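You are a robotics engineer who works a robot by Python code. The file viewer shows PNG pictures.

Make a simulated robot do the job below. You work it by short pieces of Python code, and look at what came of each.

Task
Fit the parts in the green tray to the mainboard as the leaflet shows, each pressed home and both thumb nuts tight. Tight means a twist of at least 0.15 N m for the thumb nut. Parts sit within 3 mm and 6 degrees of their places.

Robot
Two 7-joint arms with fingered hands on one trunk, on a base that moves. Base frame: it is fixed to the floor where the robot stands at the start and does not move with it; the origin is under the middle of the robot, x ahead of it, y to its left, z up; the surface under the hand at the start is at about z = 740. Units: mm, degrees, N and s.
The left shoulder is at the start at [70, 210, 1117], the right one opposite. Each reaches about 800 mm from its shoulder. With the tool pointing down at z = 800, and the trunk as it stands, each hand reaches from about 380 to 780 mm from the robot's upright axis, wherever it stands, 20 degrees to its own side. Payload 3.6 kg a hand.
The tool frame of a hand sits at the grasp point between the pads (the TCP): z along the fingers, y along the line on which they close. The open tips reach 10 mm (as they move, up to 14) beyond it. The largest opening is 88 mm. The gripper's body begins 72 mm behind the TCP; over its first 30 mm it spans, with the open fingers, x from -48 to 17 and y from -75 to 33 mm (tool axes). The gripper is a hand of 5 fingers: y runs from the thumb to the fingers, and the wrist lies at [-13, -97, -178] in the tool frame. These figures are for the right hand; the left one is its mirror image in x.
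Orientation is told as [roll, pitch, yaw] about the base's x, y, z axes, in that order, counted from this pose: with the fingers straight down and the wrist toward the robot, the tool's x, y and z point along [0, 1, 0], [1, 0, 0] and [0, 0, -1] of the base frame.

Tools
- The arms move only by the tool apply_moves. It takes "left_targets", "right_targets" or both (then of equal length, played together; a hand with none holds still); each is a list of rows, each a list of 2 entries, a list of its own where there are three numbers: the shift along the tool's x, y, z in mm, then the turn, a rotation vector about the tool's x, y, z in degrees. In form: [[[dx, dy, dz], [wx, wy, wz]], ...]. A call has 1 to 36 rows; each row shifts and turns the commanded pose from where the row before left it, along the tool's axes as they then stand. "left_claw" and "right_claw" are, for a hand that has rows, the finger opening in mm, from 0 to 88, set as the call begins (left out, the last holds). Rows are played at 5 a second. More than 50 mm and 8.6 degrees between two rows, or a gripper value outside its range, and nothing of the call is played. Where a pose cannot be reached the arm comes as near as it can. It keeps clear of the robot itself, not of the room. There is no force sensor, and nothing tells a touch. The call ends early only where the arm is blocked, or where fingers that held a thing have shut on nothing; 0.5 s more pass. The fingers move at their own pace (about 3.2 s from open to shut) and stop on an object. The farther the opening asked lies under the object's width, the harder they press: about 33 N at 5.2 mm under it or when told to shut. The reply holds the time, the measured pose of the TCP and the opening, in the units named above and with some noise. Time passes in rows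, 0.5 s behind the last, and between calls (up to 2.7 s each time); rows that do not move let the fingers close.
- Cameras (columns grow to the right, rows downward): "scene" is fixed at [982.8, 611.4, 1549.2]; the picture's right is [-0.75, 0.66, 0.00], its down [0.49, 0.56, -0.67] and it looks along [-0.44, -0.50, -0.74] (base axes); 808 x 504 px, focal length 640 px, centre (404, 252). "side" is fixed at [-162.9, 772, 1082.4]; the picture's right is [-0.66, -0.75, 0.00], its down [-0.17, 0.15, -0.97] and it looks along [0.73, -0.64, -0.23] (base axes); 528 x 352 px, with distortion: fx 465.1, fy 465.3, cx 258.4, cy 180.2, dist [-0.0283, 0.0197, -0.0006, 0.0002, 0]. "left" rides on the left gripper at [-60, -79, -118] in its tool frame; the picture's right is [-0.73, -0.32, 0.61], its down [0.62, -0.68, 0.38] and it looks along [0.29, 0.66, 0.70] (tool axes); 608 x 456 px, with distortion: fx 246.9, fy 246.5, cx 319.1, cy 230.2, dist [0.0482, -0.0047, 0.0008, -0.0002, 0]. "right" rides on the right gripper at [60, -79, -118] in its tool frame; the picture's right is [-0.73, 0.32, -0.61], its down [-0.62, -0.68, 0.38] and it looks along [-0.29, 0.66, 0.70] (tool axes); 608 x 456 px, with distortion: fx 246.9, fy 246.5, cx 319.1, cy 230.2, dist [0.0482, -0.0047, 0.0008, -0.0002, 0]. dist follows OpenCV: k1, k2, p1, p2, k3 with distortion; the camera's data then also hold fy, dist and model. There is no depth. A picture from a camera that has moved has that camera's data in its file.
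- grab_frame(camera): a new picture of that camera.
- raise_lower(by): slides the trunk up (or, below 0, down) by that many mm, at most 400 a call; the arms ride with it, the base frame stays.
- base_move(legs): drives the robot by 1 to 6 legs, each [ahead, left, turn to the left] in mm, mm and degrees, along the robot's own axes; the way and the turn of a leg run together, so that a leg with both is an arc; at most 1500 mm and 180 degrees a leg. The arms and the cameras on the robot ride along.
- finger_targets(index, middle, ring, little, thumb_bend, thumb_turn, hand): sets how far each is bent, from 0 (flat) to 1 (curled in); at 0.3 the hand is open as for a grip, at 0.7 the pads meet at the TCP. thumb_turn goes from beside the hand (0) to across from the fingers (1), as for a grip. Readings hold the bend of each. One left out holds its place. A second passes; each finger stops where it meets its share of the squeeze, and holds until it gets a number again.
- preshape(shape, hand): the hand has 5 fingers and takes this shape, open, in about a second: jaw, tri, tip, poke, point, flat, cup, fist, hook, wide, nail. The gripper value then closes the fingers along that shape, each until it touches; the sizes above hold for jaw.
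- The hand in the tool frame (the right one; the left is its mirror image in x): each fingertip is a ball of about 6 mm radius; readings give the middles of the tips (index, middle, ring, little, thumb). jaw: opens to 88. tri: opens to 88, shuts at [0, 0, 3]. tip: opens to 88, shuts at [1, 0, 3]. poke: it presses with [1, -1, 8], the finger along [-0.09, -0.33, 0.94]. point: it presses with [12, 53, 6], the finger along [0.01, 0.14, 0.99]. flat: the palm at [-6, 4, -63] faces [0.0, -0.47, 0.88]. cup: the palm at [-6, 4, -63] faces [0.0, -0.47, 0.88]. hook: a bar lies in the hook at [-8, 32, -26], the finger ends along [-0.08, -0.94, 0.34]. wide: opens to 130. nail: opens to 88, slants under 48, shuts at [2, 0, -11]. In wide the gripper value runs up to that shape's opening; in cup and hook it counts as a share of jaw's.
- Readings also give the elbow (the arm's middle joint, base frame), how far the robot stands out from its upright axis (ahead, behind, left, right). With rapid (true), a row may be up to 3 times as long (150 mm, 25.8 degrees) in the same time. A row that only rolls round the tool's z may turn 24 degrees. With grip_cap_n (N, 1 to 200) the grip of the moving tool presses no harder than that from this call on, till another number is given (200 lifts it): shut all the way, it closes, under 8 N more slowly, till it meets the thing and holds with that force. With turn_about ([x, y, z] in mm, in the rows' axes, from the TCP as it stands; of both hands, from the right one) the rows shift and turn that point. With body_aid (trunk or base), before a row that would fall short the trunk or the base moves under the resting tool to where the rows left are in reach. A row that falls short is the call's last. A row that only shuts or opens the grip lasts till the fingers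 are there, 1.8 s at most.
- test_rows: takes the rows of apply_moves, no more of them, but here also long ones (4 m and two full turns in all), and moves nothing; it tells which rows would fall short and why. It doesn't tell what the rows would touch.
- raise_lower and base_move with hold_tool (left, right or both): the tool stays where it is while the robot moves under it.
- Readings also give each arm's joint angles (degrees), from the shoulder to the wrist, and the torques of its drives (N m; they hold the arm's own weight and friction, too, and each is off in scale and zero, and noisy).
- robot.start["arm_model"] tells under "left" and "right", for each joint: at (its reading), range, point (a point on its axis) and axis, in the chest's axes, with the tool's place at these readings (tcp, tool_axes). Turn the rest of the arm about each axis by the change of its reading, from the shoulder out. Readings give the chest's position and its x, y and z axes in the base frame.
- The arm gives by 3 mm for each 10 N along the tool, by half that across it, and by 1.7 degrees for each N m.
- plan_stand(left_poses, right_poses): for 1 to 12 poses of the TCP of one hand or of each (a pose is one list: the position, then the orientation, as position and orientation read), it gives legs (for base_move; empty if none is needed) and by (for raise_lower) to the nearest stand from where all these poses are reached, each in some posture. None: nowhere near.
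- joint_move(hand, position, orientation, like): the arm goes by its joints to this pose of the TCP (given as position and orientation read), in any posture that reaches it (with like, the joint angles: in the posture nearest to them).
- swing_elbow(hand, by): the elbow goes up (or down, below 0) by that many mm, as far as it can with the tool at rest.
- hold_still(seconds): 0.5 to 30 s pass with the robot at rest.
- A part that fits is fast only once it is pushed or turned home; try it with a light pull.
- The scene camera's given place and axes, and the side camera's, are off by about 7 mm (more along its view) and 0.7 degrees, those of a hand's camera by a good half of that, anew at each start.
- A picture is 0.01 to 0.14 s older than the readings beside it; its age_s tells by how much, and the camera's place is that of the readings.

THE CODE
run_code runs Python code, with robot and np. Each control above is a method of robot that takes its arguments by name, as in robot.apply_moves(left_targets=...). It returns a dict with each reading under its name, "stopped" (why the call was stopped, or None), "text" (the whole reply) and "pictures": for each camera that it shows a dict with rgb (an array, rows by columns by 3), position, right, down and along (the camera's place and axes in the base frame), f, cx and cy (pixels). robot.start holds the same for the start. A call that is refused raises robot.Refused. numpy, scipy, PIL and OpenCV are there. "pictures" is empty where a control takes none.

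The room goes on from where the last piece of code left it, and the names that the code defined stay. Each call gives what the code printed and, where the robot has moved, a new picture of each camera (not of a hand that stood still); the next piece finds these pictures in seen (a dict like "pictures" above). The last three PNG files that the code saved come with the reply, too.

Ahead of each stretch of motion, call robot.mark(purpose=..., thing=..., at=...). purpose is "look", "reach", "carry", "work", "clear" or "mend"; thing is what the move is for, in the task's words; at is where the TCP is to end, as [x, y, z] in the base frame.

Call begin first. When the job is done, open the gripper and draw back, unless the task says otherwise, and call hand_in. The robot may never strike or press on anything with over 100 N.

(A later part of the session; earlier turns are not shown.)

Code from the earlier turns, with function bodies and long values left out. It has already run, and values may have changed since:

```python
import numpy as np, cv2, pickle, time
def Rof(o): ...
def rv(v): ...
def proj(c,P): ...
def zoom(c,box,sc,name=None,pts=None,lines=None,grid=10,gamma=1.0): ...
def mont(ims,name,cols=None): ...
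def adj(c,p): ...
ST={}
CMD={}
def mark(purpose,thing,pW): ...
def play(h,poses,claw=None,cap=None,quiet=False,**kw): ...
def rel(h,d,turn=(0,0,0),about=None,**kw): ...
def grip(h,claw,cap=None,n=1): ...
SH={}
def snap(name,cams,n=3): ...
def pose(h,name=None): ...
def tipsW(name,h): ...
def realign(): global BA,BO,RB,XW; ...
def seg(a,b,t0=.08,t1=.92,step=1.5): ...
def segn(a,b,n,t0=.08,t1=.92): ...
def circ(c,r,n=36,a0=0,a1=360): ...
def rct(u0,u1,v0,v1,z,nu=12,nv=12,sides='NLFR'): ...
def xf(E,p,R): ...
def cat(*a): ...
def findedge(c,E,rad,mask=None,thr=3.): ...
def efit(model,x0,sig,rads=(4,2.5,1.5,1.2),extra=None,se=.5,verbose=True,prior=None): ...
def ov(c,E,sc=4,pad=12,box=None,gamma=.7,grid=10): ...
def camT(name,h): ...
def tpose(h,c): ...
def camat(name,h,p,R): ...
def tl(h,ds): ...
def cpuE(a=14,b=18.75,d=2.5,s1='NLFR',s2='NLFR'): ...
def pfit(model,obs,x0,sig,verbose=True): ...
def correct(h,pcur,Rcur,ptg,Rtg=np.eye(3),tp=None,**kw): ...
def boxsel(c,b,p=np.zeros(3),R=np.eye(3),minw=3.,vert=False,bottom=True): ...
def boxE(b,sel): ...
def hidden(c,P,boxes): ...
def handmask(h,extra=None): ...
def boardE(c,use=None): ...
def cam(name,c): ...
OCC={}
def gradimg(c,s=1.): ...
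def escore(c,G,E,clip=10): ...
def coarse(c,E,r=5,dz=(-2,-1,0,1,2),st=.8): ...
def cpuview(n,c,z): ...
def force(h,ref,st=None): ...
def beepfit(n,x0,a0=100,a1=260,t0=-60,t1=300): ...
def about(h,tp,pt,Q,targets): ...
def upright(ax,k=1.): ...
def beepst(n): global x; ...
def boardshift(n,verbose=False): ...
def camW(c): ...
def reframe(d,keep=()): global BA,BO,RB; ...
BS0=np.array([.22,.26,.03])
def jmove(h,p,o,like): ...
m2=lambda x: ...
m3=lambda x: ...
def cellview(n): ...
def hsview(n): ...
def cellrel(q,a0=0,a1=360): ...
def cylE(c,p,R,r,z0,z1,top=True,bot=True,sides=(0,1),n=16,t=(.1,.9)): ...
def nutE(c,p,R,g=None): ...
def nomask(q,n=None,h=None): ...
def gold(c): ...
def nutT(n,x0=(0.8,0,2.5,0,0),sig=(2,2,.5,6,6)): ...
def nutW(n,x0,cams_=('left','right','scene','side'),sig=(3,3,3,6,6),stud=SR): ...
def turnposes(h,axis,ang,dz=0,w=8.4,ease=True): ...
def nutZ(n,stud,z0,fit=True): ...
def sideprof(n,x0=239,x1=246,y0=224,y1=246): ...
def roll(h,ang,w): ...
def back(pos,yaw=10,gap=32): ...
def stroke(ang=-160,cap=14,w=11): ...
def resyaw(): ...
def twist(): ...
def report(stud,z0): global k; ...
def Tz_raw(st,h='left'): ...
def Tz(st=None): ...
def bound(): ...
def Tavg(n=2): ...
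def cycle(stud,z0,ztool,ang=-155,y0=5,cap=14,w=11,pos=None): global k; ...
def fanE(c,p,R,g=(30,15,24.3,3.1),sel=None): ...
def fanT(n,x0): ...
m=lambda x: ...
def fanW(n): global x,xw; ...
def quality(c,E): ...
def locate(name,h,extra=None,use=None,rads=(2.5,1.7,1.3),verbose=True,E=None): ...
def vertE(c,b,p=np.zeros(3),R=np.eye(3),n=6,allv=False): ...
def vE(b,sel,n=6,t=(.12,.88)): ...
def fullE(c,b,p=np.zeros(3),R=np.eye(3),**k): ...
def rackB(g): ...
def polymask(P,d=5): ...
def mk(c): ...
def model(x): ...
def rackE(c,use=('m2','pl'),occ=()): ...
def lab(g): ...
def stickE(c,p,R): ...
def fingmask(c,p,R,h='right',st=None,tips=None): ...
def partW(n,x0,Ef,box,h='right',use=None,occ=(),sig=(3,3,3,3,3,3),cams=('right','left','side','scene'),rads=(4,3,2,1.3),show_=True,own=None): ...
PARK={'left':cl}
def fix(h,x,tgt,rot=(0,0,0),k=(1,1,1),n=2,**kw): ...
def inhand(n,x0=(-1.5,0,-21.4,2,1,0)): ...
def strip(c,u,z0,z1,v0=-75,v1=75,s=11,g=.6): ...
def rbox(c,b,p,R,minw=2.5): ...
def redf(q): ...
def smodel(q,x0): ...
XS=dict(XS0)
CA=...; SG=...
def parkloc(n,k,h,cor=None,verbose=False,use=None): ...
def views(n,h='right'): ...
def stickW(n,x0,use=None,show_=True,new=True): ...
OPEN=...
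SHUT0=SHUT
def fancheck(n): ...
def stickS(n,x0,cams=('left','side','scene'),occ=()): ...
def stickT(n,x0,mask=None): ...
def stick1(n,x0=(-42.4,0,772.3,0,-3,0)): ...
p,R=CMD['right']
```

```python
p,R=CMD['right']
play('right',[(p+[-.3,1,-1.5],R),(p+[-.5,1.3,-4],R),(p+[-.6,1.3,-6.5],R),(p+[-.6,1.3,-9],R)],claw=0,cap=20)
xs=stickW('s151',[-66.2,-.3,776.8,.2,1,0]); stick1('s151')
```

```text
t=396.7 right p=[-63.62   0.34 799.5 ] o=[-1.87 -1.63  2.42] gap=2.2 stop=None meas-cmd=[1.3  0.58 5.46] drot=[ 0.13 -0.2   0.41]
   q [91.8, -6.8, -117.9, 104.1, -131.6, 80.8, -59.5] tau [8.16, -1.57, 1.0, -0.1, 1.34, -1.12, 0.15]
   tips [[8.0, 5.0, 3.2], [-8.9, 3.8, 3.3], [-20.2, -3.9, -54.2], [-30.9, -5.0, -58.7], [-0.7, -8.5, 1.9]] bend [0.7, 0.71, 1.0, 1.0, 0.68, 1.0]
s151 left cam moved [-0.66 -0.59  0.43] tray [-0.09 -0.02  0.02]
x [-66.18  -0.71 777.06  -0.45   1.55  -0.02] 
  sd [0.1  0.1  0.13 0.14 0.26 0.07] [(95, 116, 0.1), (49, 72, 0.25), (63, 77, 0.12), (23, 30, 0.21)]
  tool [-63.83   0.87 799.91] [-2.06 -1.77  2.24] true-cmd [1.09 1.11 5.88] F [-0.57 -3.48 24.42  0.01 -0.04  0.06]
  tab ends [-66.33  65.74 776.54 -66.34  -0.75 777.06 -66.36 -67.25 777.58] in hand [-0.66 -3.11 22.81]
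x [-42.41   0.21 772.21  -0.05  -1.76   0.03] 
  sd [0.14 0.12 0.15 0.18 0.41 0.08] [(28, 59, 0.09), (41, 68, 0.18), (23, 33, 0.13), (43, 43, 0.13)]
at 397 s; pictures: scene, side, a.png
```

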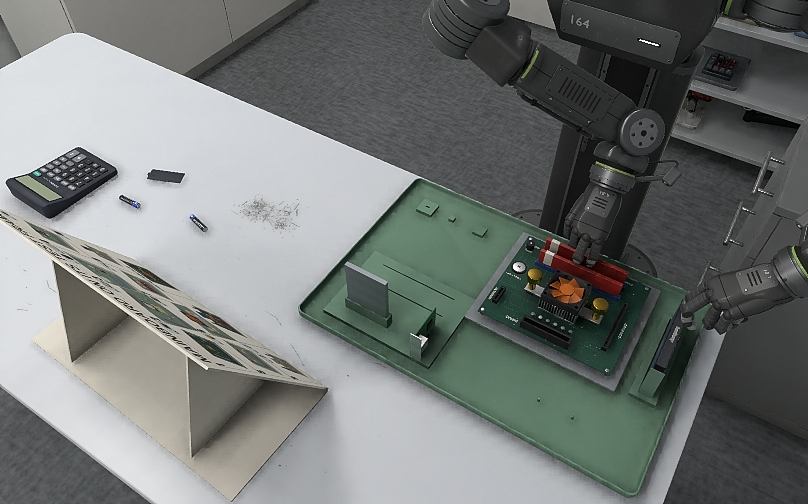

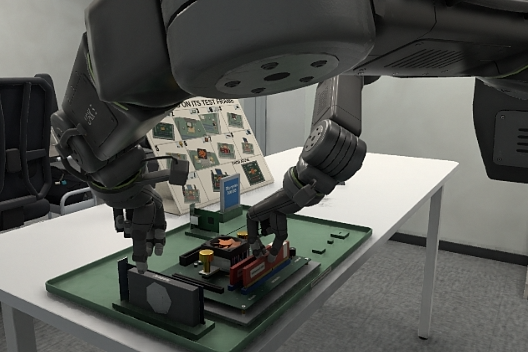

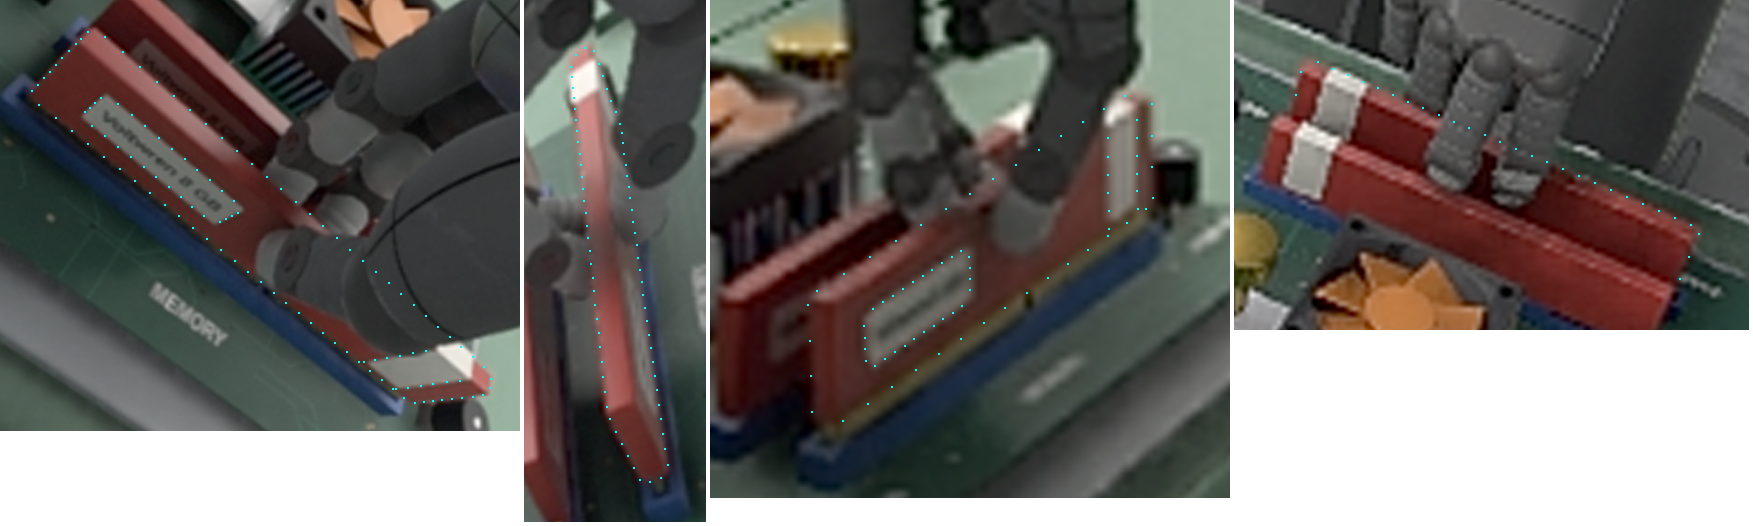

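```python
p,R=CMD['right']
mark('reach','memory stick',[-78,-1.5,816.5])
play('right',[(p+[.2,-.5,4],R),(p+[.2,-1,7.3],R)],quiet=True); p,R=CMD['right']
play('right',[(p+[0,0,.3],R),(p+[-.2,0,2.2],R),(p+[-.8,0,7],R),(p+[-1.5,0,15],Rof([-1,-.7,1])),(np.array([-72,-1.5,818]),Rof([0,0,0])),(np.array([-78,-1.5,816.5]),Rof([0,0,0]))],claw=12)
ref=dict(ST); SHUT=OPEN
xs=stickW('s152',[-66.2,-.7,777.2,-.4,0,0])
```

```text
t=399.8 right p=[-77.89  -1.02 815.71] o=[0.13 0.19 0.29] gap=13.3 stop=None meas-cmd=[ 0.11  0.48 -0.79] drot=[0.13 0.19 0.29]
   q [95.0, -6.3, -116.8, 108.1, -127.9, 80.8, -55.2] tau [18.42, -0.31, 7.38, -0.48, -0.65, 0.38, 0.15]
   tips [[7.7, 12.8, 3.1], [-7.7, 11.1, 3.7], [-20.4, -6.3, -48.0], [-31.5, -5.9, -53.1], [-0.5, -12.2, 1.6]] bend [0.65, 0.65, 0.96, 0.97, 0.64, 1.0]
s152 left cam moved [0.25 0.08 0.06] tray [-0.09  0.    0.01]
x [-66.28  -0.69 777.06  -0.58   0.53   0.07] 
  sd [0.09 0.11 0.15 0.2  0.29 0.09] [(60, 113, 0.11), (62, 73, 0.2), (58, 77, 0.12), (24, 30, 0.16)]
  tool [-77.34  -0.57 815.05] [ 0.19 -0.15  0.06] true-cmd [ 0.66  0.93 -1.45] F [-0. -0. -0. -0. -0. -0.]
  tab ends [-66.42  65.75 776.38 -66.33  -0.75 777.06 -66.25 -67.24 777.73] in hand [-0.25 10.96 38.02]
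at 400 s; pictures: scene, right, side, a.png
```

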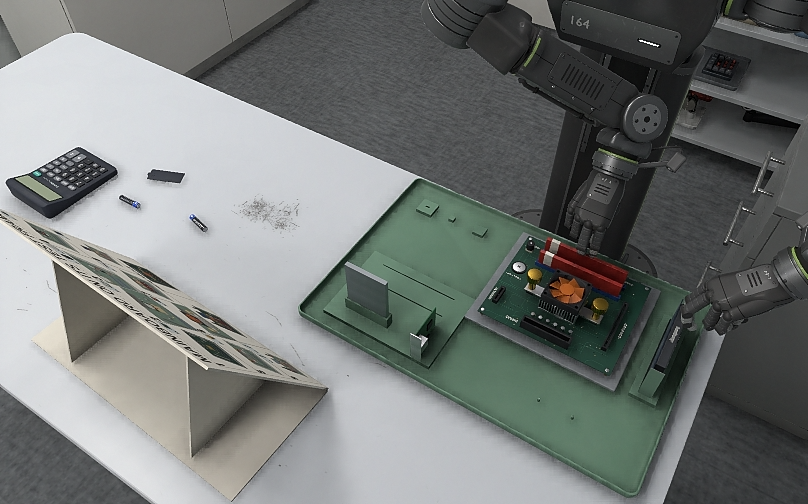

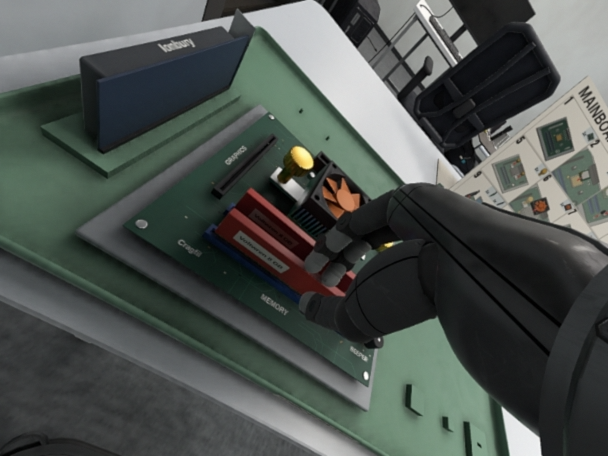

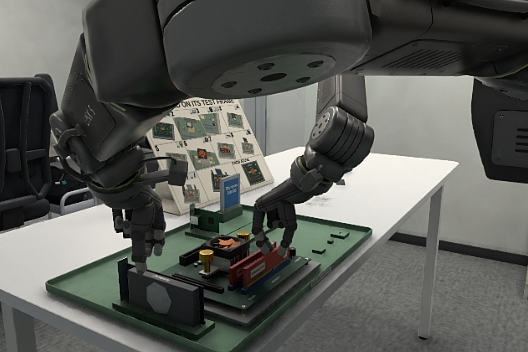

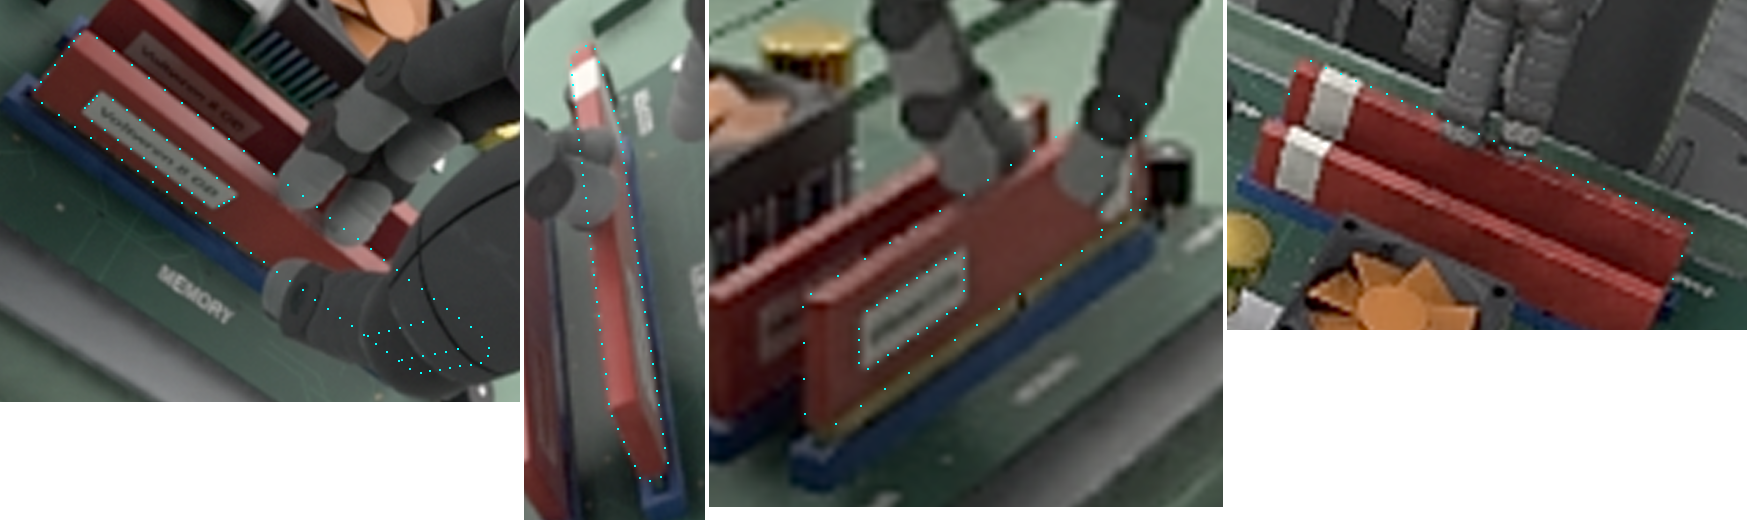

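```python
R=CMD['right'][1]
mark('work','memory stick',[-78.3,-2.5,804])
play('right',[(np.array(q),R) for q in ([-78.3,-4,814],[-78.3,-3.3,810.5],[-78.3,-2.7,807],[-78.3,-2.5,804])],cap=200); print(ST['right_fingertips'])
xs=stickW('s153',[-66.3,-.4,776,-.3,0,0])
```

```text
t=401.3 right p=[-80.96  -0.28 810.61] o=[0.13 0.03 0.38] gap=10.2 stop=None meas-cmd=[-2.66  2.22  6.61] drot=[0.13 0.04 0.38]
   q [94.1, -6.8, -117.6, 107.3, -128.6, 80.5, -54.9] tau [11.92, 0.33, 0.03, -1.61, 0.79, -0.06, 0.07]
[[5.8, 5.4, 0.5], [-6.9, 6.9, 0.8], [-21.1, -5.9, -46.0], [-30.2, -7.3, -52.3], [0.2, -13.6, 3.1]]
s153 left cam moved [-0.51 -0.58  0.12] tray [-0.06  0.04  0.02]
x [-65.72  -0.04 775.33  -0.21  -4.99   0.  ] 
  sd [0.13 0.15 0.23 0.32 0.33 0.13] [(48, 113, 0.16), (44, 73, 0.29), (57, 77, 0.15), (26, 30, 0.59)]
  tool [-77.32  -0.59 812.21] [ 0.11 -0.68  0.08] true-cmd [0.98 1.91 8.21] F [-4.77  0.45 24.39 -0.    0.03  0.08]
  tab ends [-65.19  66.44 775.12 -65.2   -0.06 775.36 -65.21 -66.56 775.6 ] in hand [ 0.47 11.17 37.01]
at 402 s; pictures: scene, right, side, a.png
```

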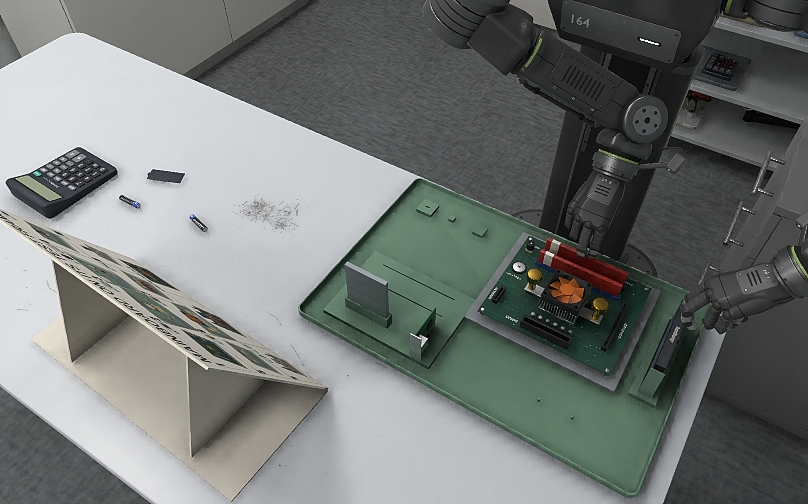

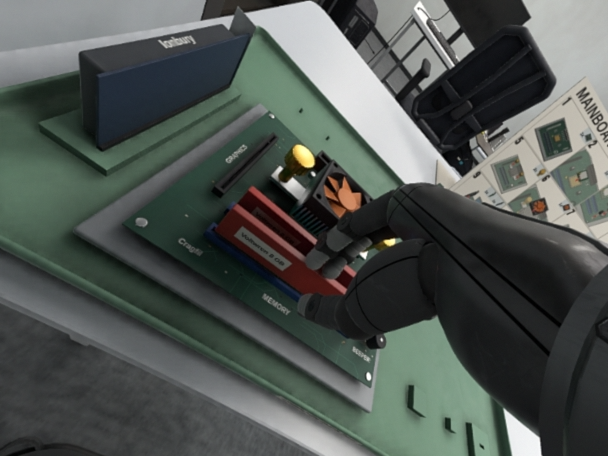

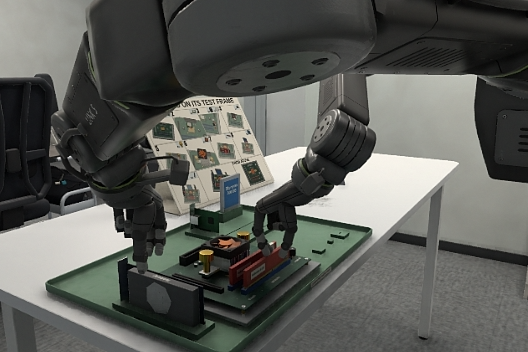

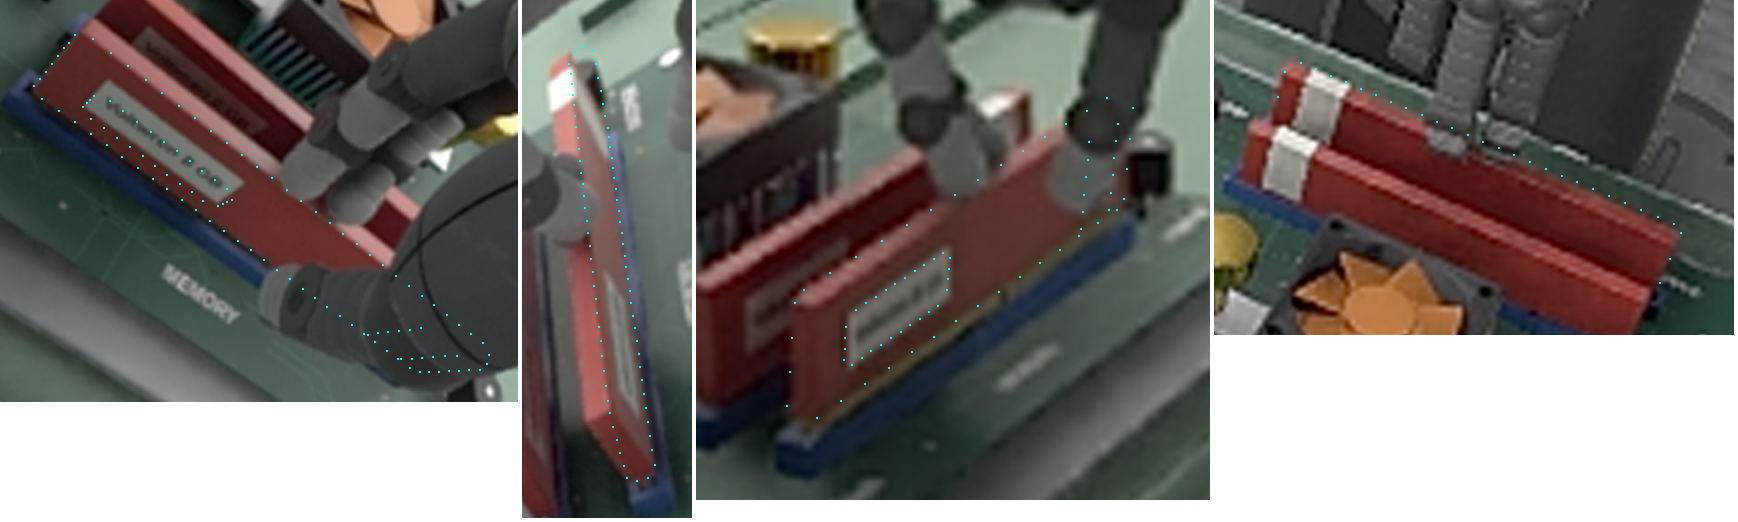

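```python
def stickW(n,x0,use=None,show_=True,new=True):
    if new: snap(n,['right','left','scene','side'])
    x0=np.array(x0,float)
    cor=np.array([[a,b,c] for a in(-4,5) for b in(-66.5,66.5) for c in(0,27.2)])@rv(x0[3:]).T+x0[:3]
    c=locate(n,'right',[proj(cam(n,'right'),cor)],use=use,verbose=True); p,R=tpose('right',c)
    l=parkloc(n,'left','right',cor,use=use); print(n,'left cam moved',l['position']-PARK['left']['position'],'tray',boardshift(n)-BS0)
    M=[(adj(redf(q),np.r_[CA[3*i:3*i+3],0,0,0]),smodel(q,x0)(SG)) for i,q in enumerate(views(n))]
    mod=lambda x:[(q,xf(E,x[:3],rv(x[3:]))) for q,E in M]; res=[]
    for dz in (-1.5,0,1.5):
      for a in (-8,-4,0,4,8):
        x=efit(mod,x0+[a*.1,0,dz,0,a,0],[.5,1,2,2,5,.3],rads=(2.5,1.7,1.3),verbose=False); res.append((sum(quality(q,E) for q,E in mod(x)),x))
    x=efit(mod,max(res,key=lambda r:r[0])[1],[5]*6,rads=(1.7,1.3)); XS[n]=x; Q=rv(x[3:])
    print('  F',force('right',ref),'  tab ends',(np.array([[0,66.5,-6],[0,0,-6],[0,-66.5,-6]])@Q.T+x[:3]+[0,0,6]).ravel(),'top',x[:3]+Q@[0,0,27.2])
    ims=[]
    for q,E in mod(x):
        uv=proj(q,E[:,0]); w=max(np.ptp(uv[:,0]),np.ptp(uv[:,1]))+24; ims.append(ov(q,E,min(520/w,9),grid=0))
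    mont(ims+[zoom(SH[n]['left'],(385,55,465,135),6.5,grid=0,gamma=.6)],'a.png',3); return x
xs=stickW('s153',[-66.3,-.4,776,-.3,2,0],new=False)
```

```text
s153 right true tool [-77.28  -0.6  812.25] [ 0.09 -0.66  0.1 ] true-cmd [1.02 1.9  8.25] true-cam [-0.77  1.77 -0.76] true-read [1.65 1.65 3.05]
   alt [(91, 0.0), (90, 0.0), (90, 0.0), (65, 6.3), (52, 6.9)]
s153 left cam moved [-0.5  -0.58  0.08] tray [-0.06  0.04  0.02]
x [-65.74  -0.05 775.4   -0.23  -5.04  -0.03] 
  sd [0.13 0.14 0.24 0.33 0.33 0.13] [(47, 114, 0.18), (46, 73, 0.27), (58, 77, 0.15), (26, 30, 0.7)]
  F [-4.77  0.45 24.39 -0.    0.03  0.08]   tab ends [-65.17  66.42 775.16 -65.22  -0.08 775.42 -65.26 -66.58 775.69] top [-68.13   0.06 802.5 ]
at 402 s; pictures: a.png
```

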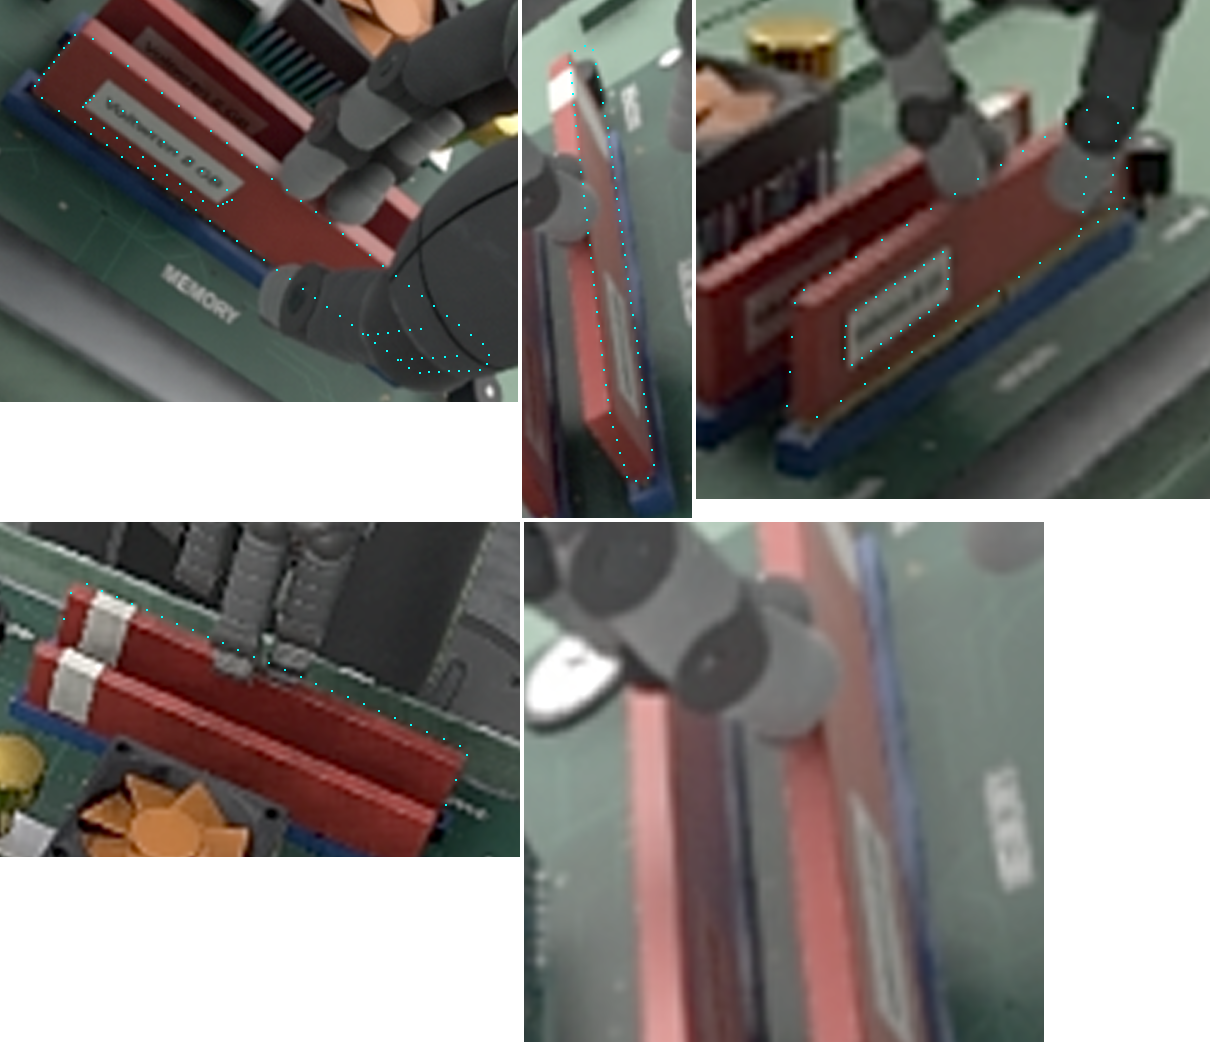

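```python
xs=stickW('s154',[-66.3,-.2,775,-.3,0,0])
```

```text
s154 right true tool [-77.27  -0.61 812.25] [ 0.1  -0.65  0.11] true-cmd [1.03 1.89 8.25] true-cam [-0.76  1.76 -0.76] true-read [1.66 1.64 3.05]
   alt [(90, 0.0), (89, 0.0), (89, 0.0), (66, 6.4), (52, 6.9)]
s154 left cam moved [-0.45 -0.56  0.06] tray [-0.07  0.03  0.02]
x [-65.62  -0.06 775.32  -0.22  -5.06   0.05] 
  sd [0.14 0.14 0.22 0.3  0.34 0.14] [(48, 113, 0.16), (46, 73, 0.3), (57, 77, 0.15), (27, 30, 0.55)]
  F [-4.77  0.45 24.39 -0.    0.03  0.08]   tab ends [-65.14  66.42 775.08 -65.09  -0.08 775.34 -65.04 -66.58 775.6 ] top [-68.02   0.05 802.41]
at 402 s; pictures: a.png
```

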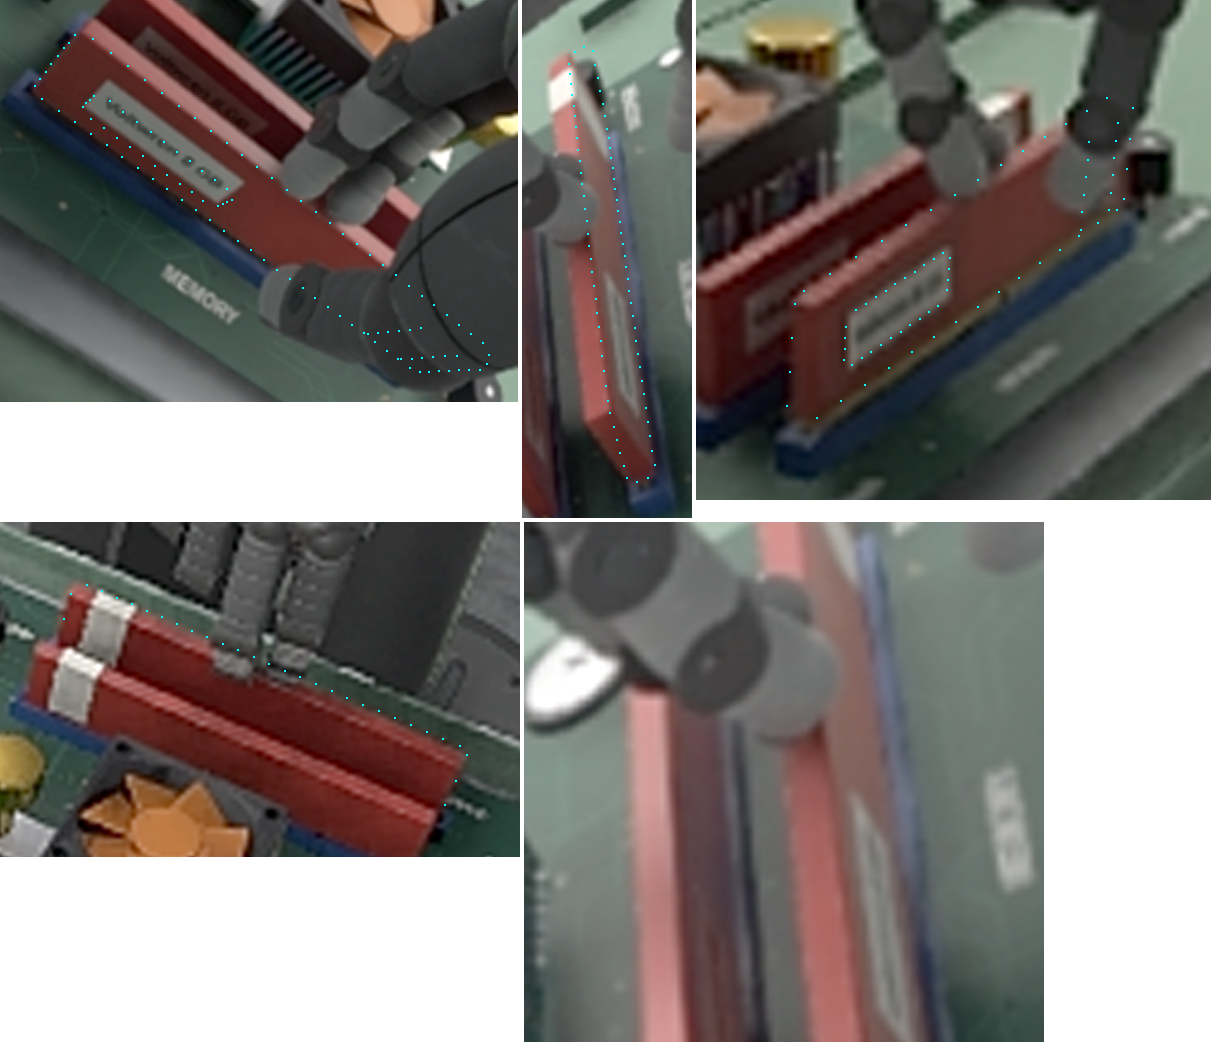

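```python
play('right',[(np.array(q),R) for q in ([-78,-2.5,802],[-77.8,-2.5,800],[-77.6,-2.5,798.5])]); print(ST['right_fingertips'])
xs=stickW('s155',[-66.3,0,773,0,0,0])
```

```text
t=403.2 right p=[-78.1    0.45 808.14] o=[-0.23 -0.22  0.42] gap=10.7 stop=None meas-cmd=[-0.5   2.95  9.64] drot=[-0.22 -0.22  0.42]
   q [93.0, -6.7, -117.1, 106.5, -129.5, 81.4, -55.9] tau [4.91, -0.88, -2.99, 0.92, 3.19, -0.82, 0.16]
[[6.5, 12.1, 3.4], [-7.5, 5.7, 0.0], [-21.1, -5.9, -46.0], [-30.2, -7.3, -52.3], [0.2, -13.6, 3.1]]
s155 right true tool [-76.82   0.85 807.25] [-0.17 -0.59  0.15] true-cmd [0.78 3.35 8.75] true-cam [ 1.28  0.4  -0.89] true-read [-0.36  1.43 -0.15]
   alt [(89, 0.0), (88, 0.0), (88, 0.0), (88, 0.1), (88, 0.0)]
s155 left cam moved [-0.65 -0.42  0.12] tray [-0.03 -0.01  0.01]
x [-66.92   0.18 773.29   0.9  -13.35   0.6 ] 
  sd [0.16 0.15 0.19 0.25 0.34 0.13] [(62, 113, 0.1), (31, 71, 0.51), (55, 77, 0.16), (23, 30, 0.19)]
  F [ 2.69  3.26 34.89 -0.12  0.    0.36]   tab ends [-66.35  66.77 774.4  -65.54   0.28 773.45 -64.73 -66.21 772.49] top [-73.2   -0.28 799.75]
at 403 s; pictures: scene, right, side, a.png
```

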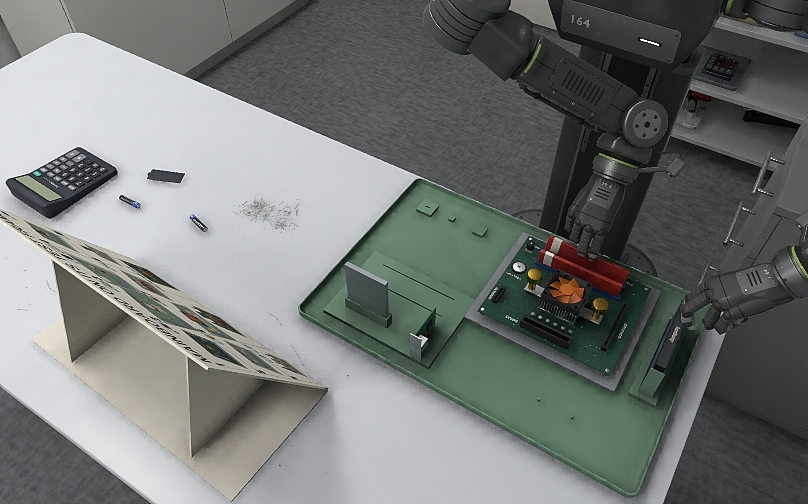

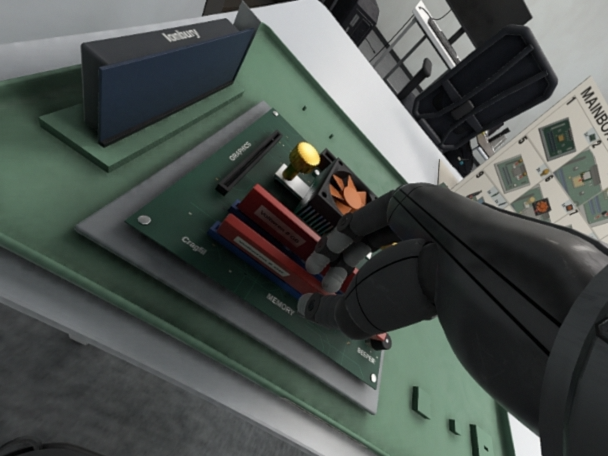

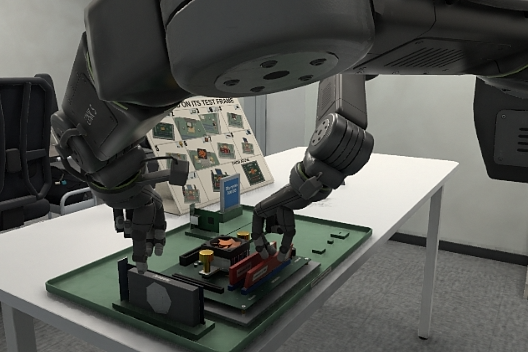

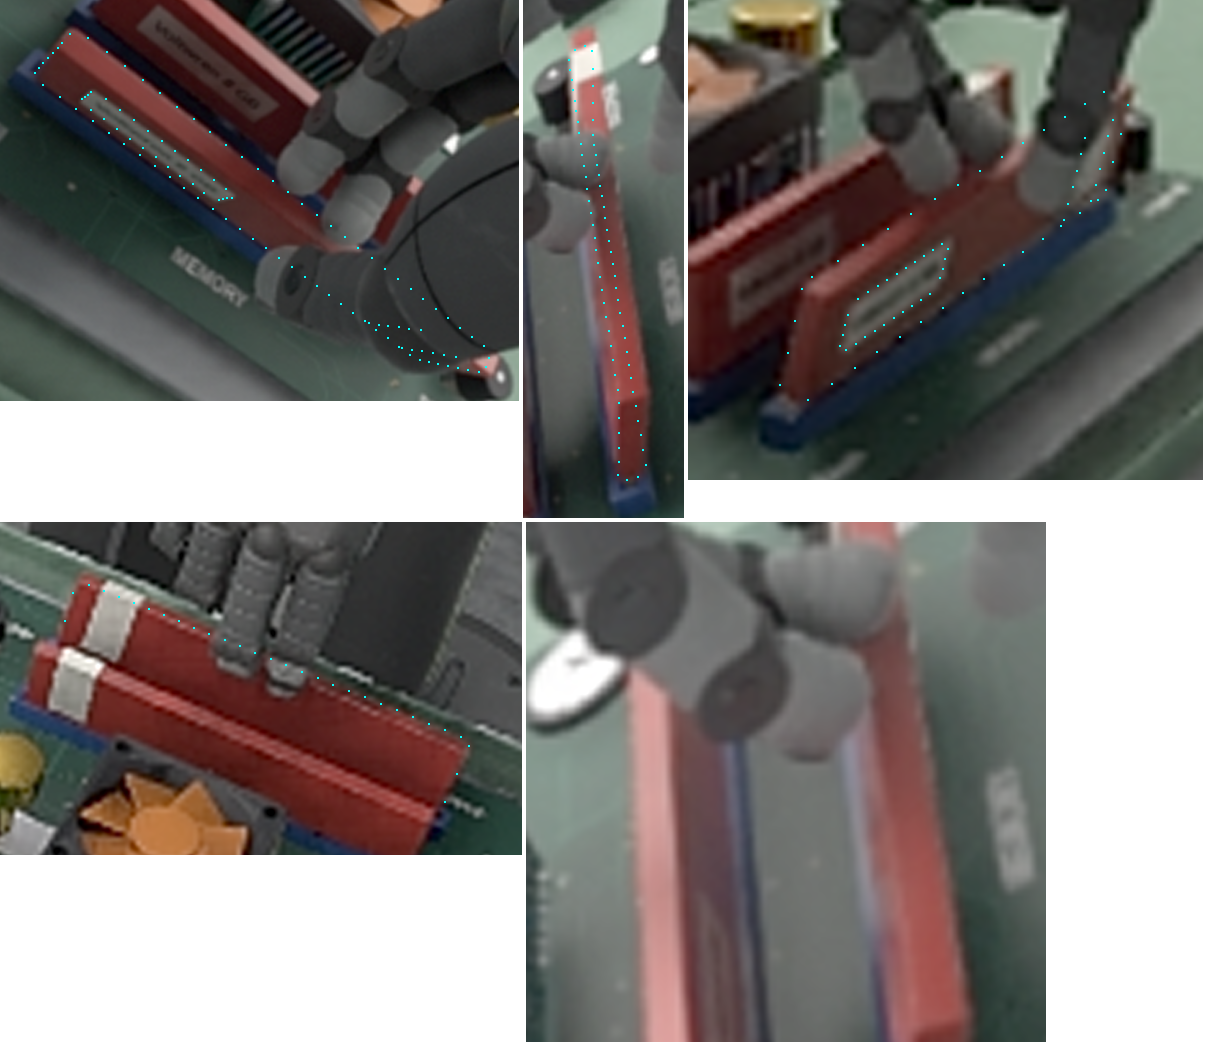

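```python
play('right',[(np.array(q),R) for q in ([-77.2,-2,801.5],[-76.8,-1.5,804.5],[-76.5,-1,807.5],[-76.5,-1,810.5],[-76.5,-1,813.5])]); print(ST['right_fingertips'])
xs=stickW('s156',[-66.3,0,773.3,.7,-3,0])
```

```text
t=404.8 right p=[-75.87  -0.97 811.96] o=[-0.13  0.42  0.34] gap=12.0 stop=None meas-cmd=[ 0.63  0.03 -1.54] drot=[-0.13  0.42  0.34]
   q [93.7, -6.2, -116.3, 107.1, -128.4, 81.4, -56.3] tau [18.57, -0.45, 7.44, -0.66, -0.7, 0.28, 0.26]
[[8.0, 12.2, 3.1], [-7.3, 15.5, 5.5], [-21.1, -5.9, -46.0], [-30.2, -7.3, -52.3], [0.2, -13.6, 3.1]]
s156 right true tool [-75.93   0.71 812.1 ] [-0.02  0.06  0.07] true-cmd [ 0.57  1.71 -1.4 ] true-cam [-0.05  1.67  0.14] true-read [-0.55  1.51 -0.3 ]
   alt [(85, 0.0), (85, 0.0), (64, 5.9), (63, 5.4), (56, 7.4)]
s156 left cam moved [ 0.19 -0.18  0.14] tray [-0.07 -0.02  0.02]
x [-66.4   -0.28 774.64  -1.84  -1.22   0.04] 
  sd [0.09 0.11 0.15 0.19 0.27 0.09] [(60, 112, 0.11), (64, 72, 0.19), (59, 76, 0.18), (23, 30, 0.2)]
  F [-0.3  -0.74  0.48 -0.04 -0.    0.07]   tab ends [-66.29  65.99 772.51 -66.27  -0.47 774.64 -66.25 -66.94 776.77] top [-66.98   0.59 801.82]
at 405 s; pictures: scene, right, side, a.png
```

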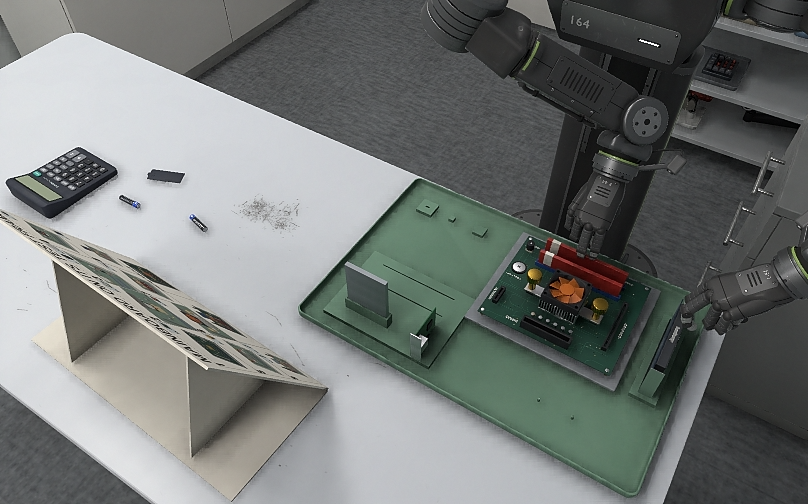

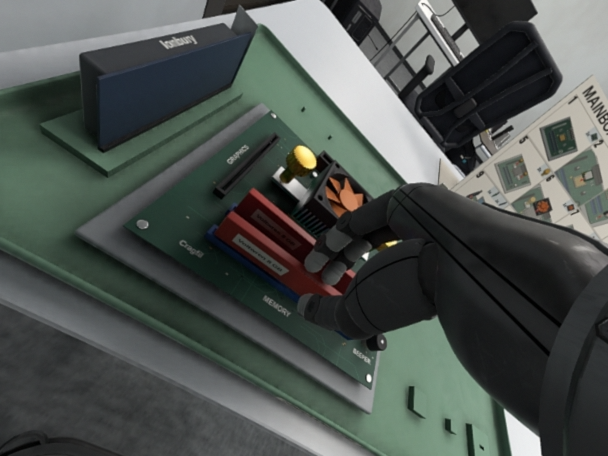

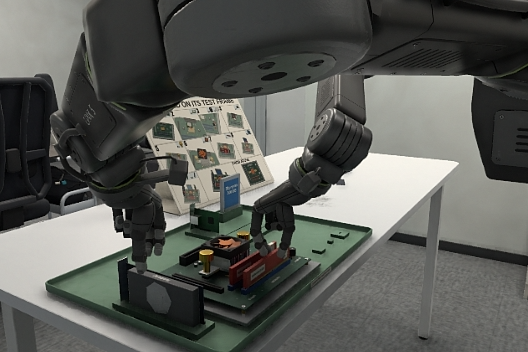

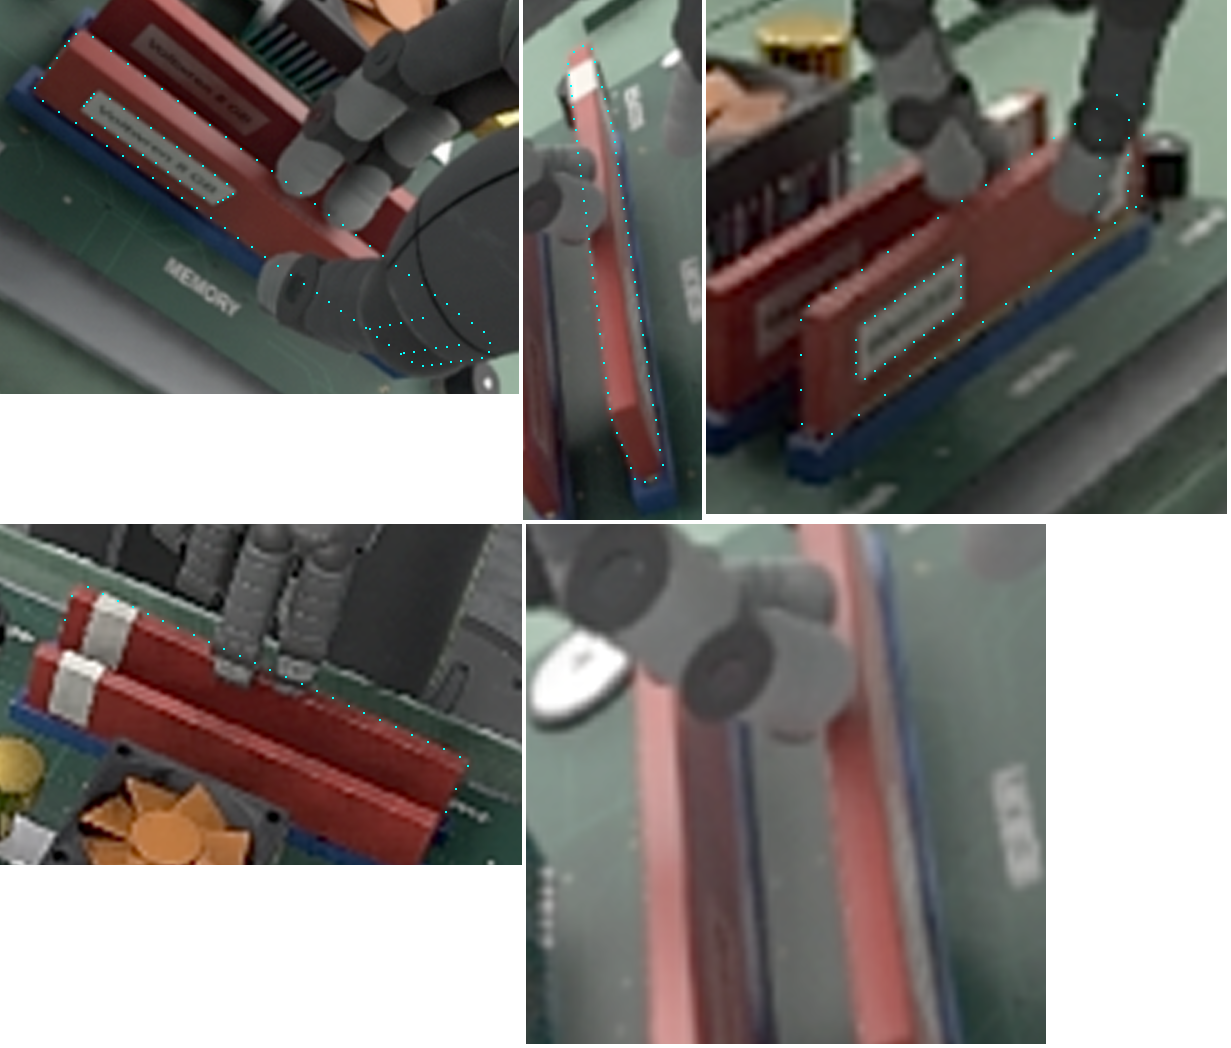

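```python
mark('work','memory stick',[-64.7,-6,798])
play('right',[(np.array(q),R) for q in ([-73,-2.5,816],[-68,-5,816.5],[-65.3,-6.5,816])],claw=0,cap=30); SHUT=SHUT0
if ST['right_fingertips'][0][1]>3.5: grip('right',0,30)
play('right',[(np.array(q),R) for q in ([-65.3,-6.5,812],[-65,-6.5,808.5],[-64.8,-6.5,805],[-64.7,-6.5,802])]); print(ST['right_fingertips'])
xs=stickW('s157',[-66.3,0,774,-.8,0,0])
```

```text
t=406.3 right p=[-64.97  -5.87 815.63] o=[-0.1   0.49  0.34] gap=0.0 stop=None meas-cmd=[ 0.33  0.63 -0.37] drot=[-0.1   0.49  0.34]
   q [93.7, -4.2, -115.5, 106.9, -128.6, 80.9, -58.6] tau [17.7, -0.89, 6.89, -0.66, -0.78, 0.33, 0.24]
   tips [[6.9, -1.3, 1.5], [-7.7, -5.0, -2.3], [-20.1, -6.2, -49.7], [-30.9, -6.9, -54.1], [-0.3, 10.6, -3.9]] bend [0.72, 0.75, 0.97, 0.98, 0.72, 1.0]
t=407.7 right p=[-62.93  -4.47 805.17] o=[0.04 0.36 0.32] gap=0.0 stop=None meas-cmd=[1.77 2.03 3.17] drot=[0.04 0.36 0.32]
   q [91.0, -4.3, -116.1, 105.2, -131.0, 80.9, -59.0] tau [13.31, -1.46, 3.86, -0.11, 0.41, -0.26, 0.13]
[[9.2, 2.1, 2.8], [-9.1, -5.4, -3.2], [-20.9, -5.1, -51.3], [-31.2, -6.1, -56.5], [0.1, 6.4, -1.7]]
s157 right true tool [-63.26  -4.42 804.63] [-0.12  0.17  0.12] true-cmd [1.44 2.08 2.63] true-cam [-0.33  0.06 -0.54] true-read [-0.37  1.04 -0.57]
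   alt [(105, 0.0), (104, 0.0), (82, 5.5), (69, 0.6), (61, 5.6)]
s157 left cam moved [ 0.29 -0.48  0.07] tray [ 0.08  0.05 -0.  ]
x [-67.02  -0.29 774.58  -1.65  -7.21  -0.08] 
  sd [0.08 0.09 0.14 0.18 0.22 0.08] [(98, 113, 0.06), (44, 72, 0.23), (72, 78, 0.17), (22, 30, 0.2)]
  F [ 0.55 -1.09 13.07  0.01  0.06  0.07]   tab ends [-66.05  66.01 772.72 -66.26  -0.46 774.63 -66.47 -66.94 776.54] top [-70.43   0.49 801.55]
at 408 s; pictures: scene, right, side, a.png
```

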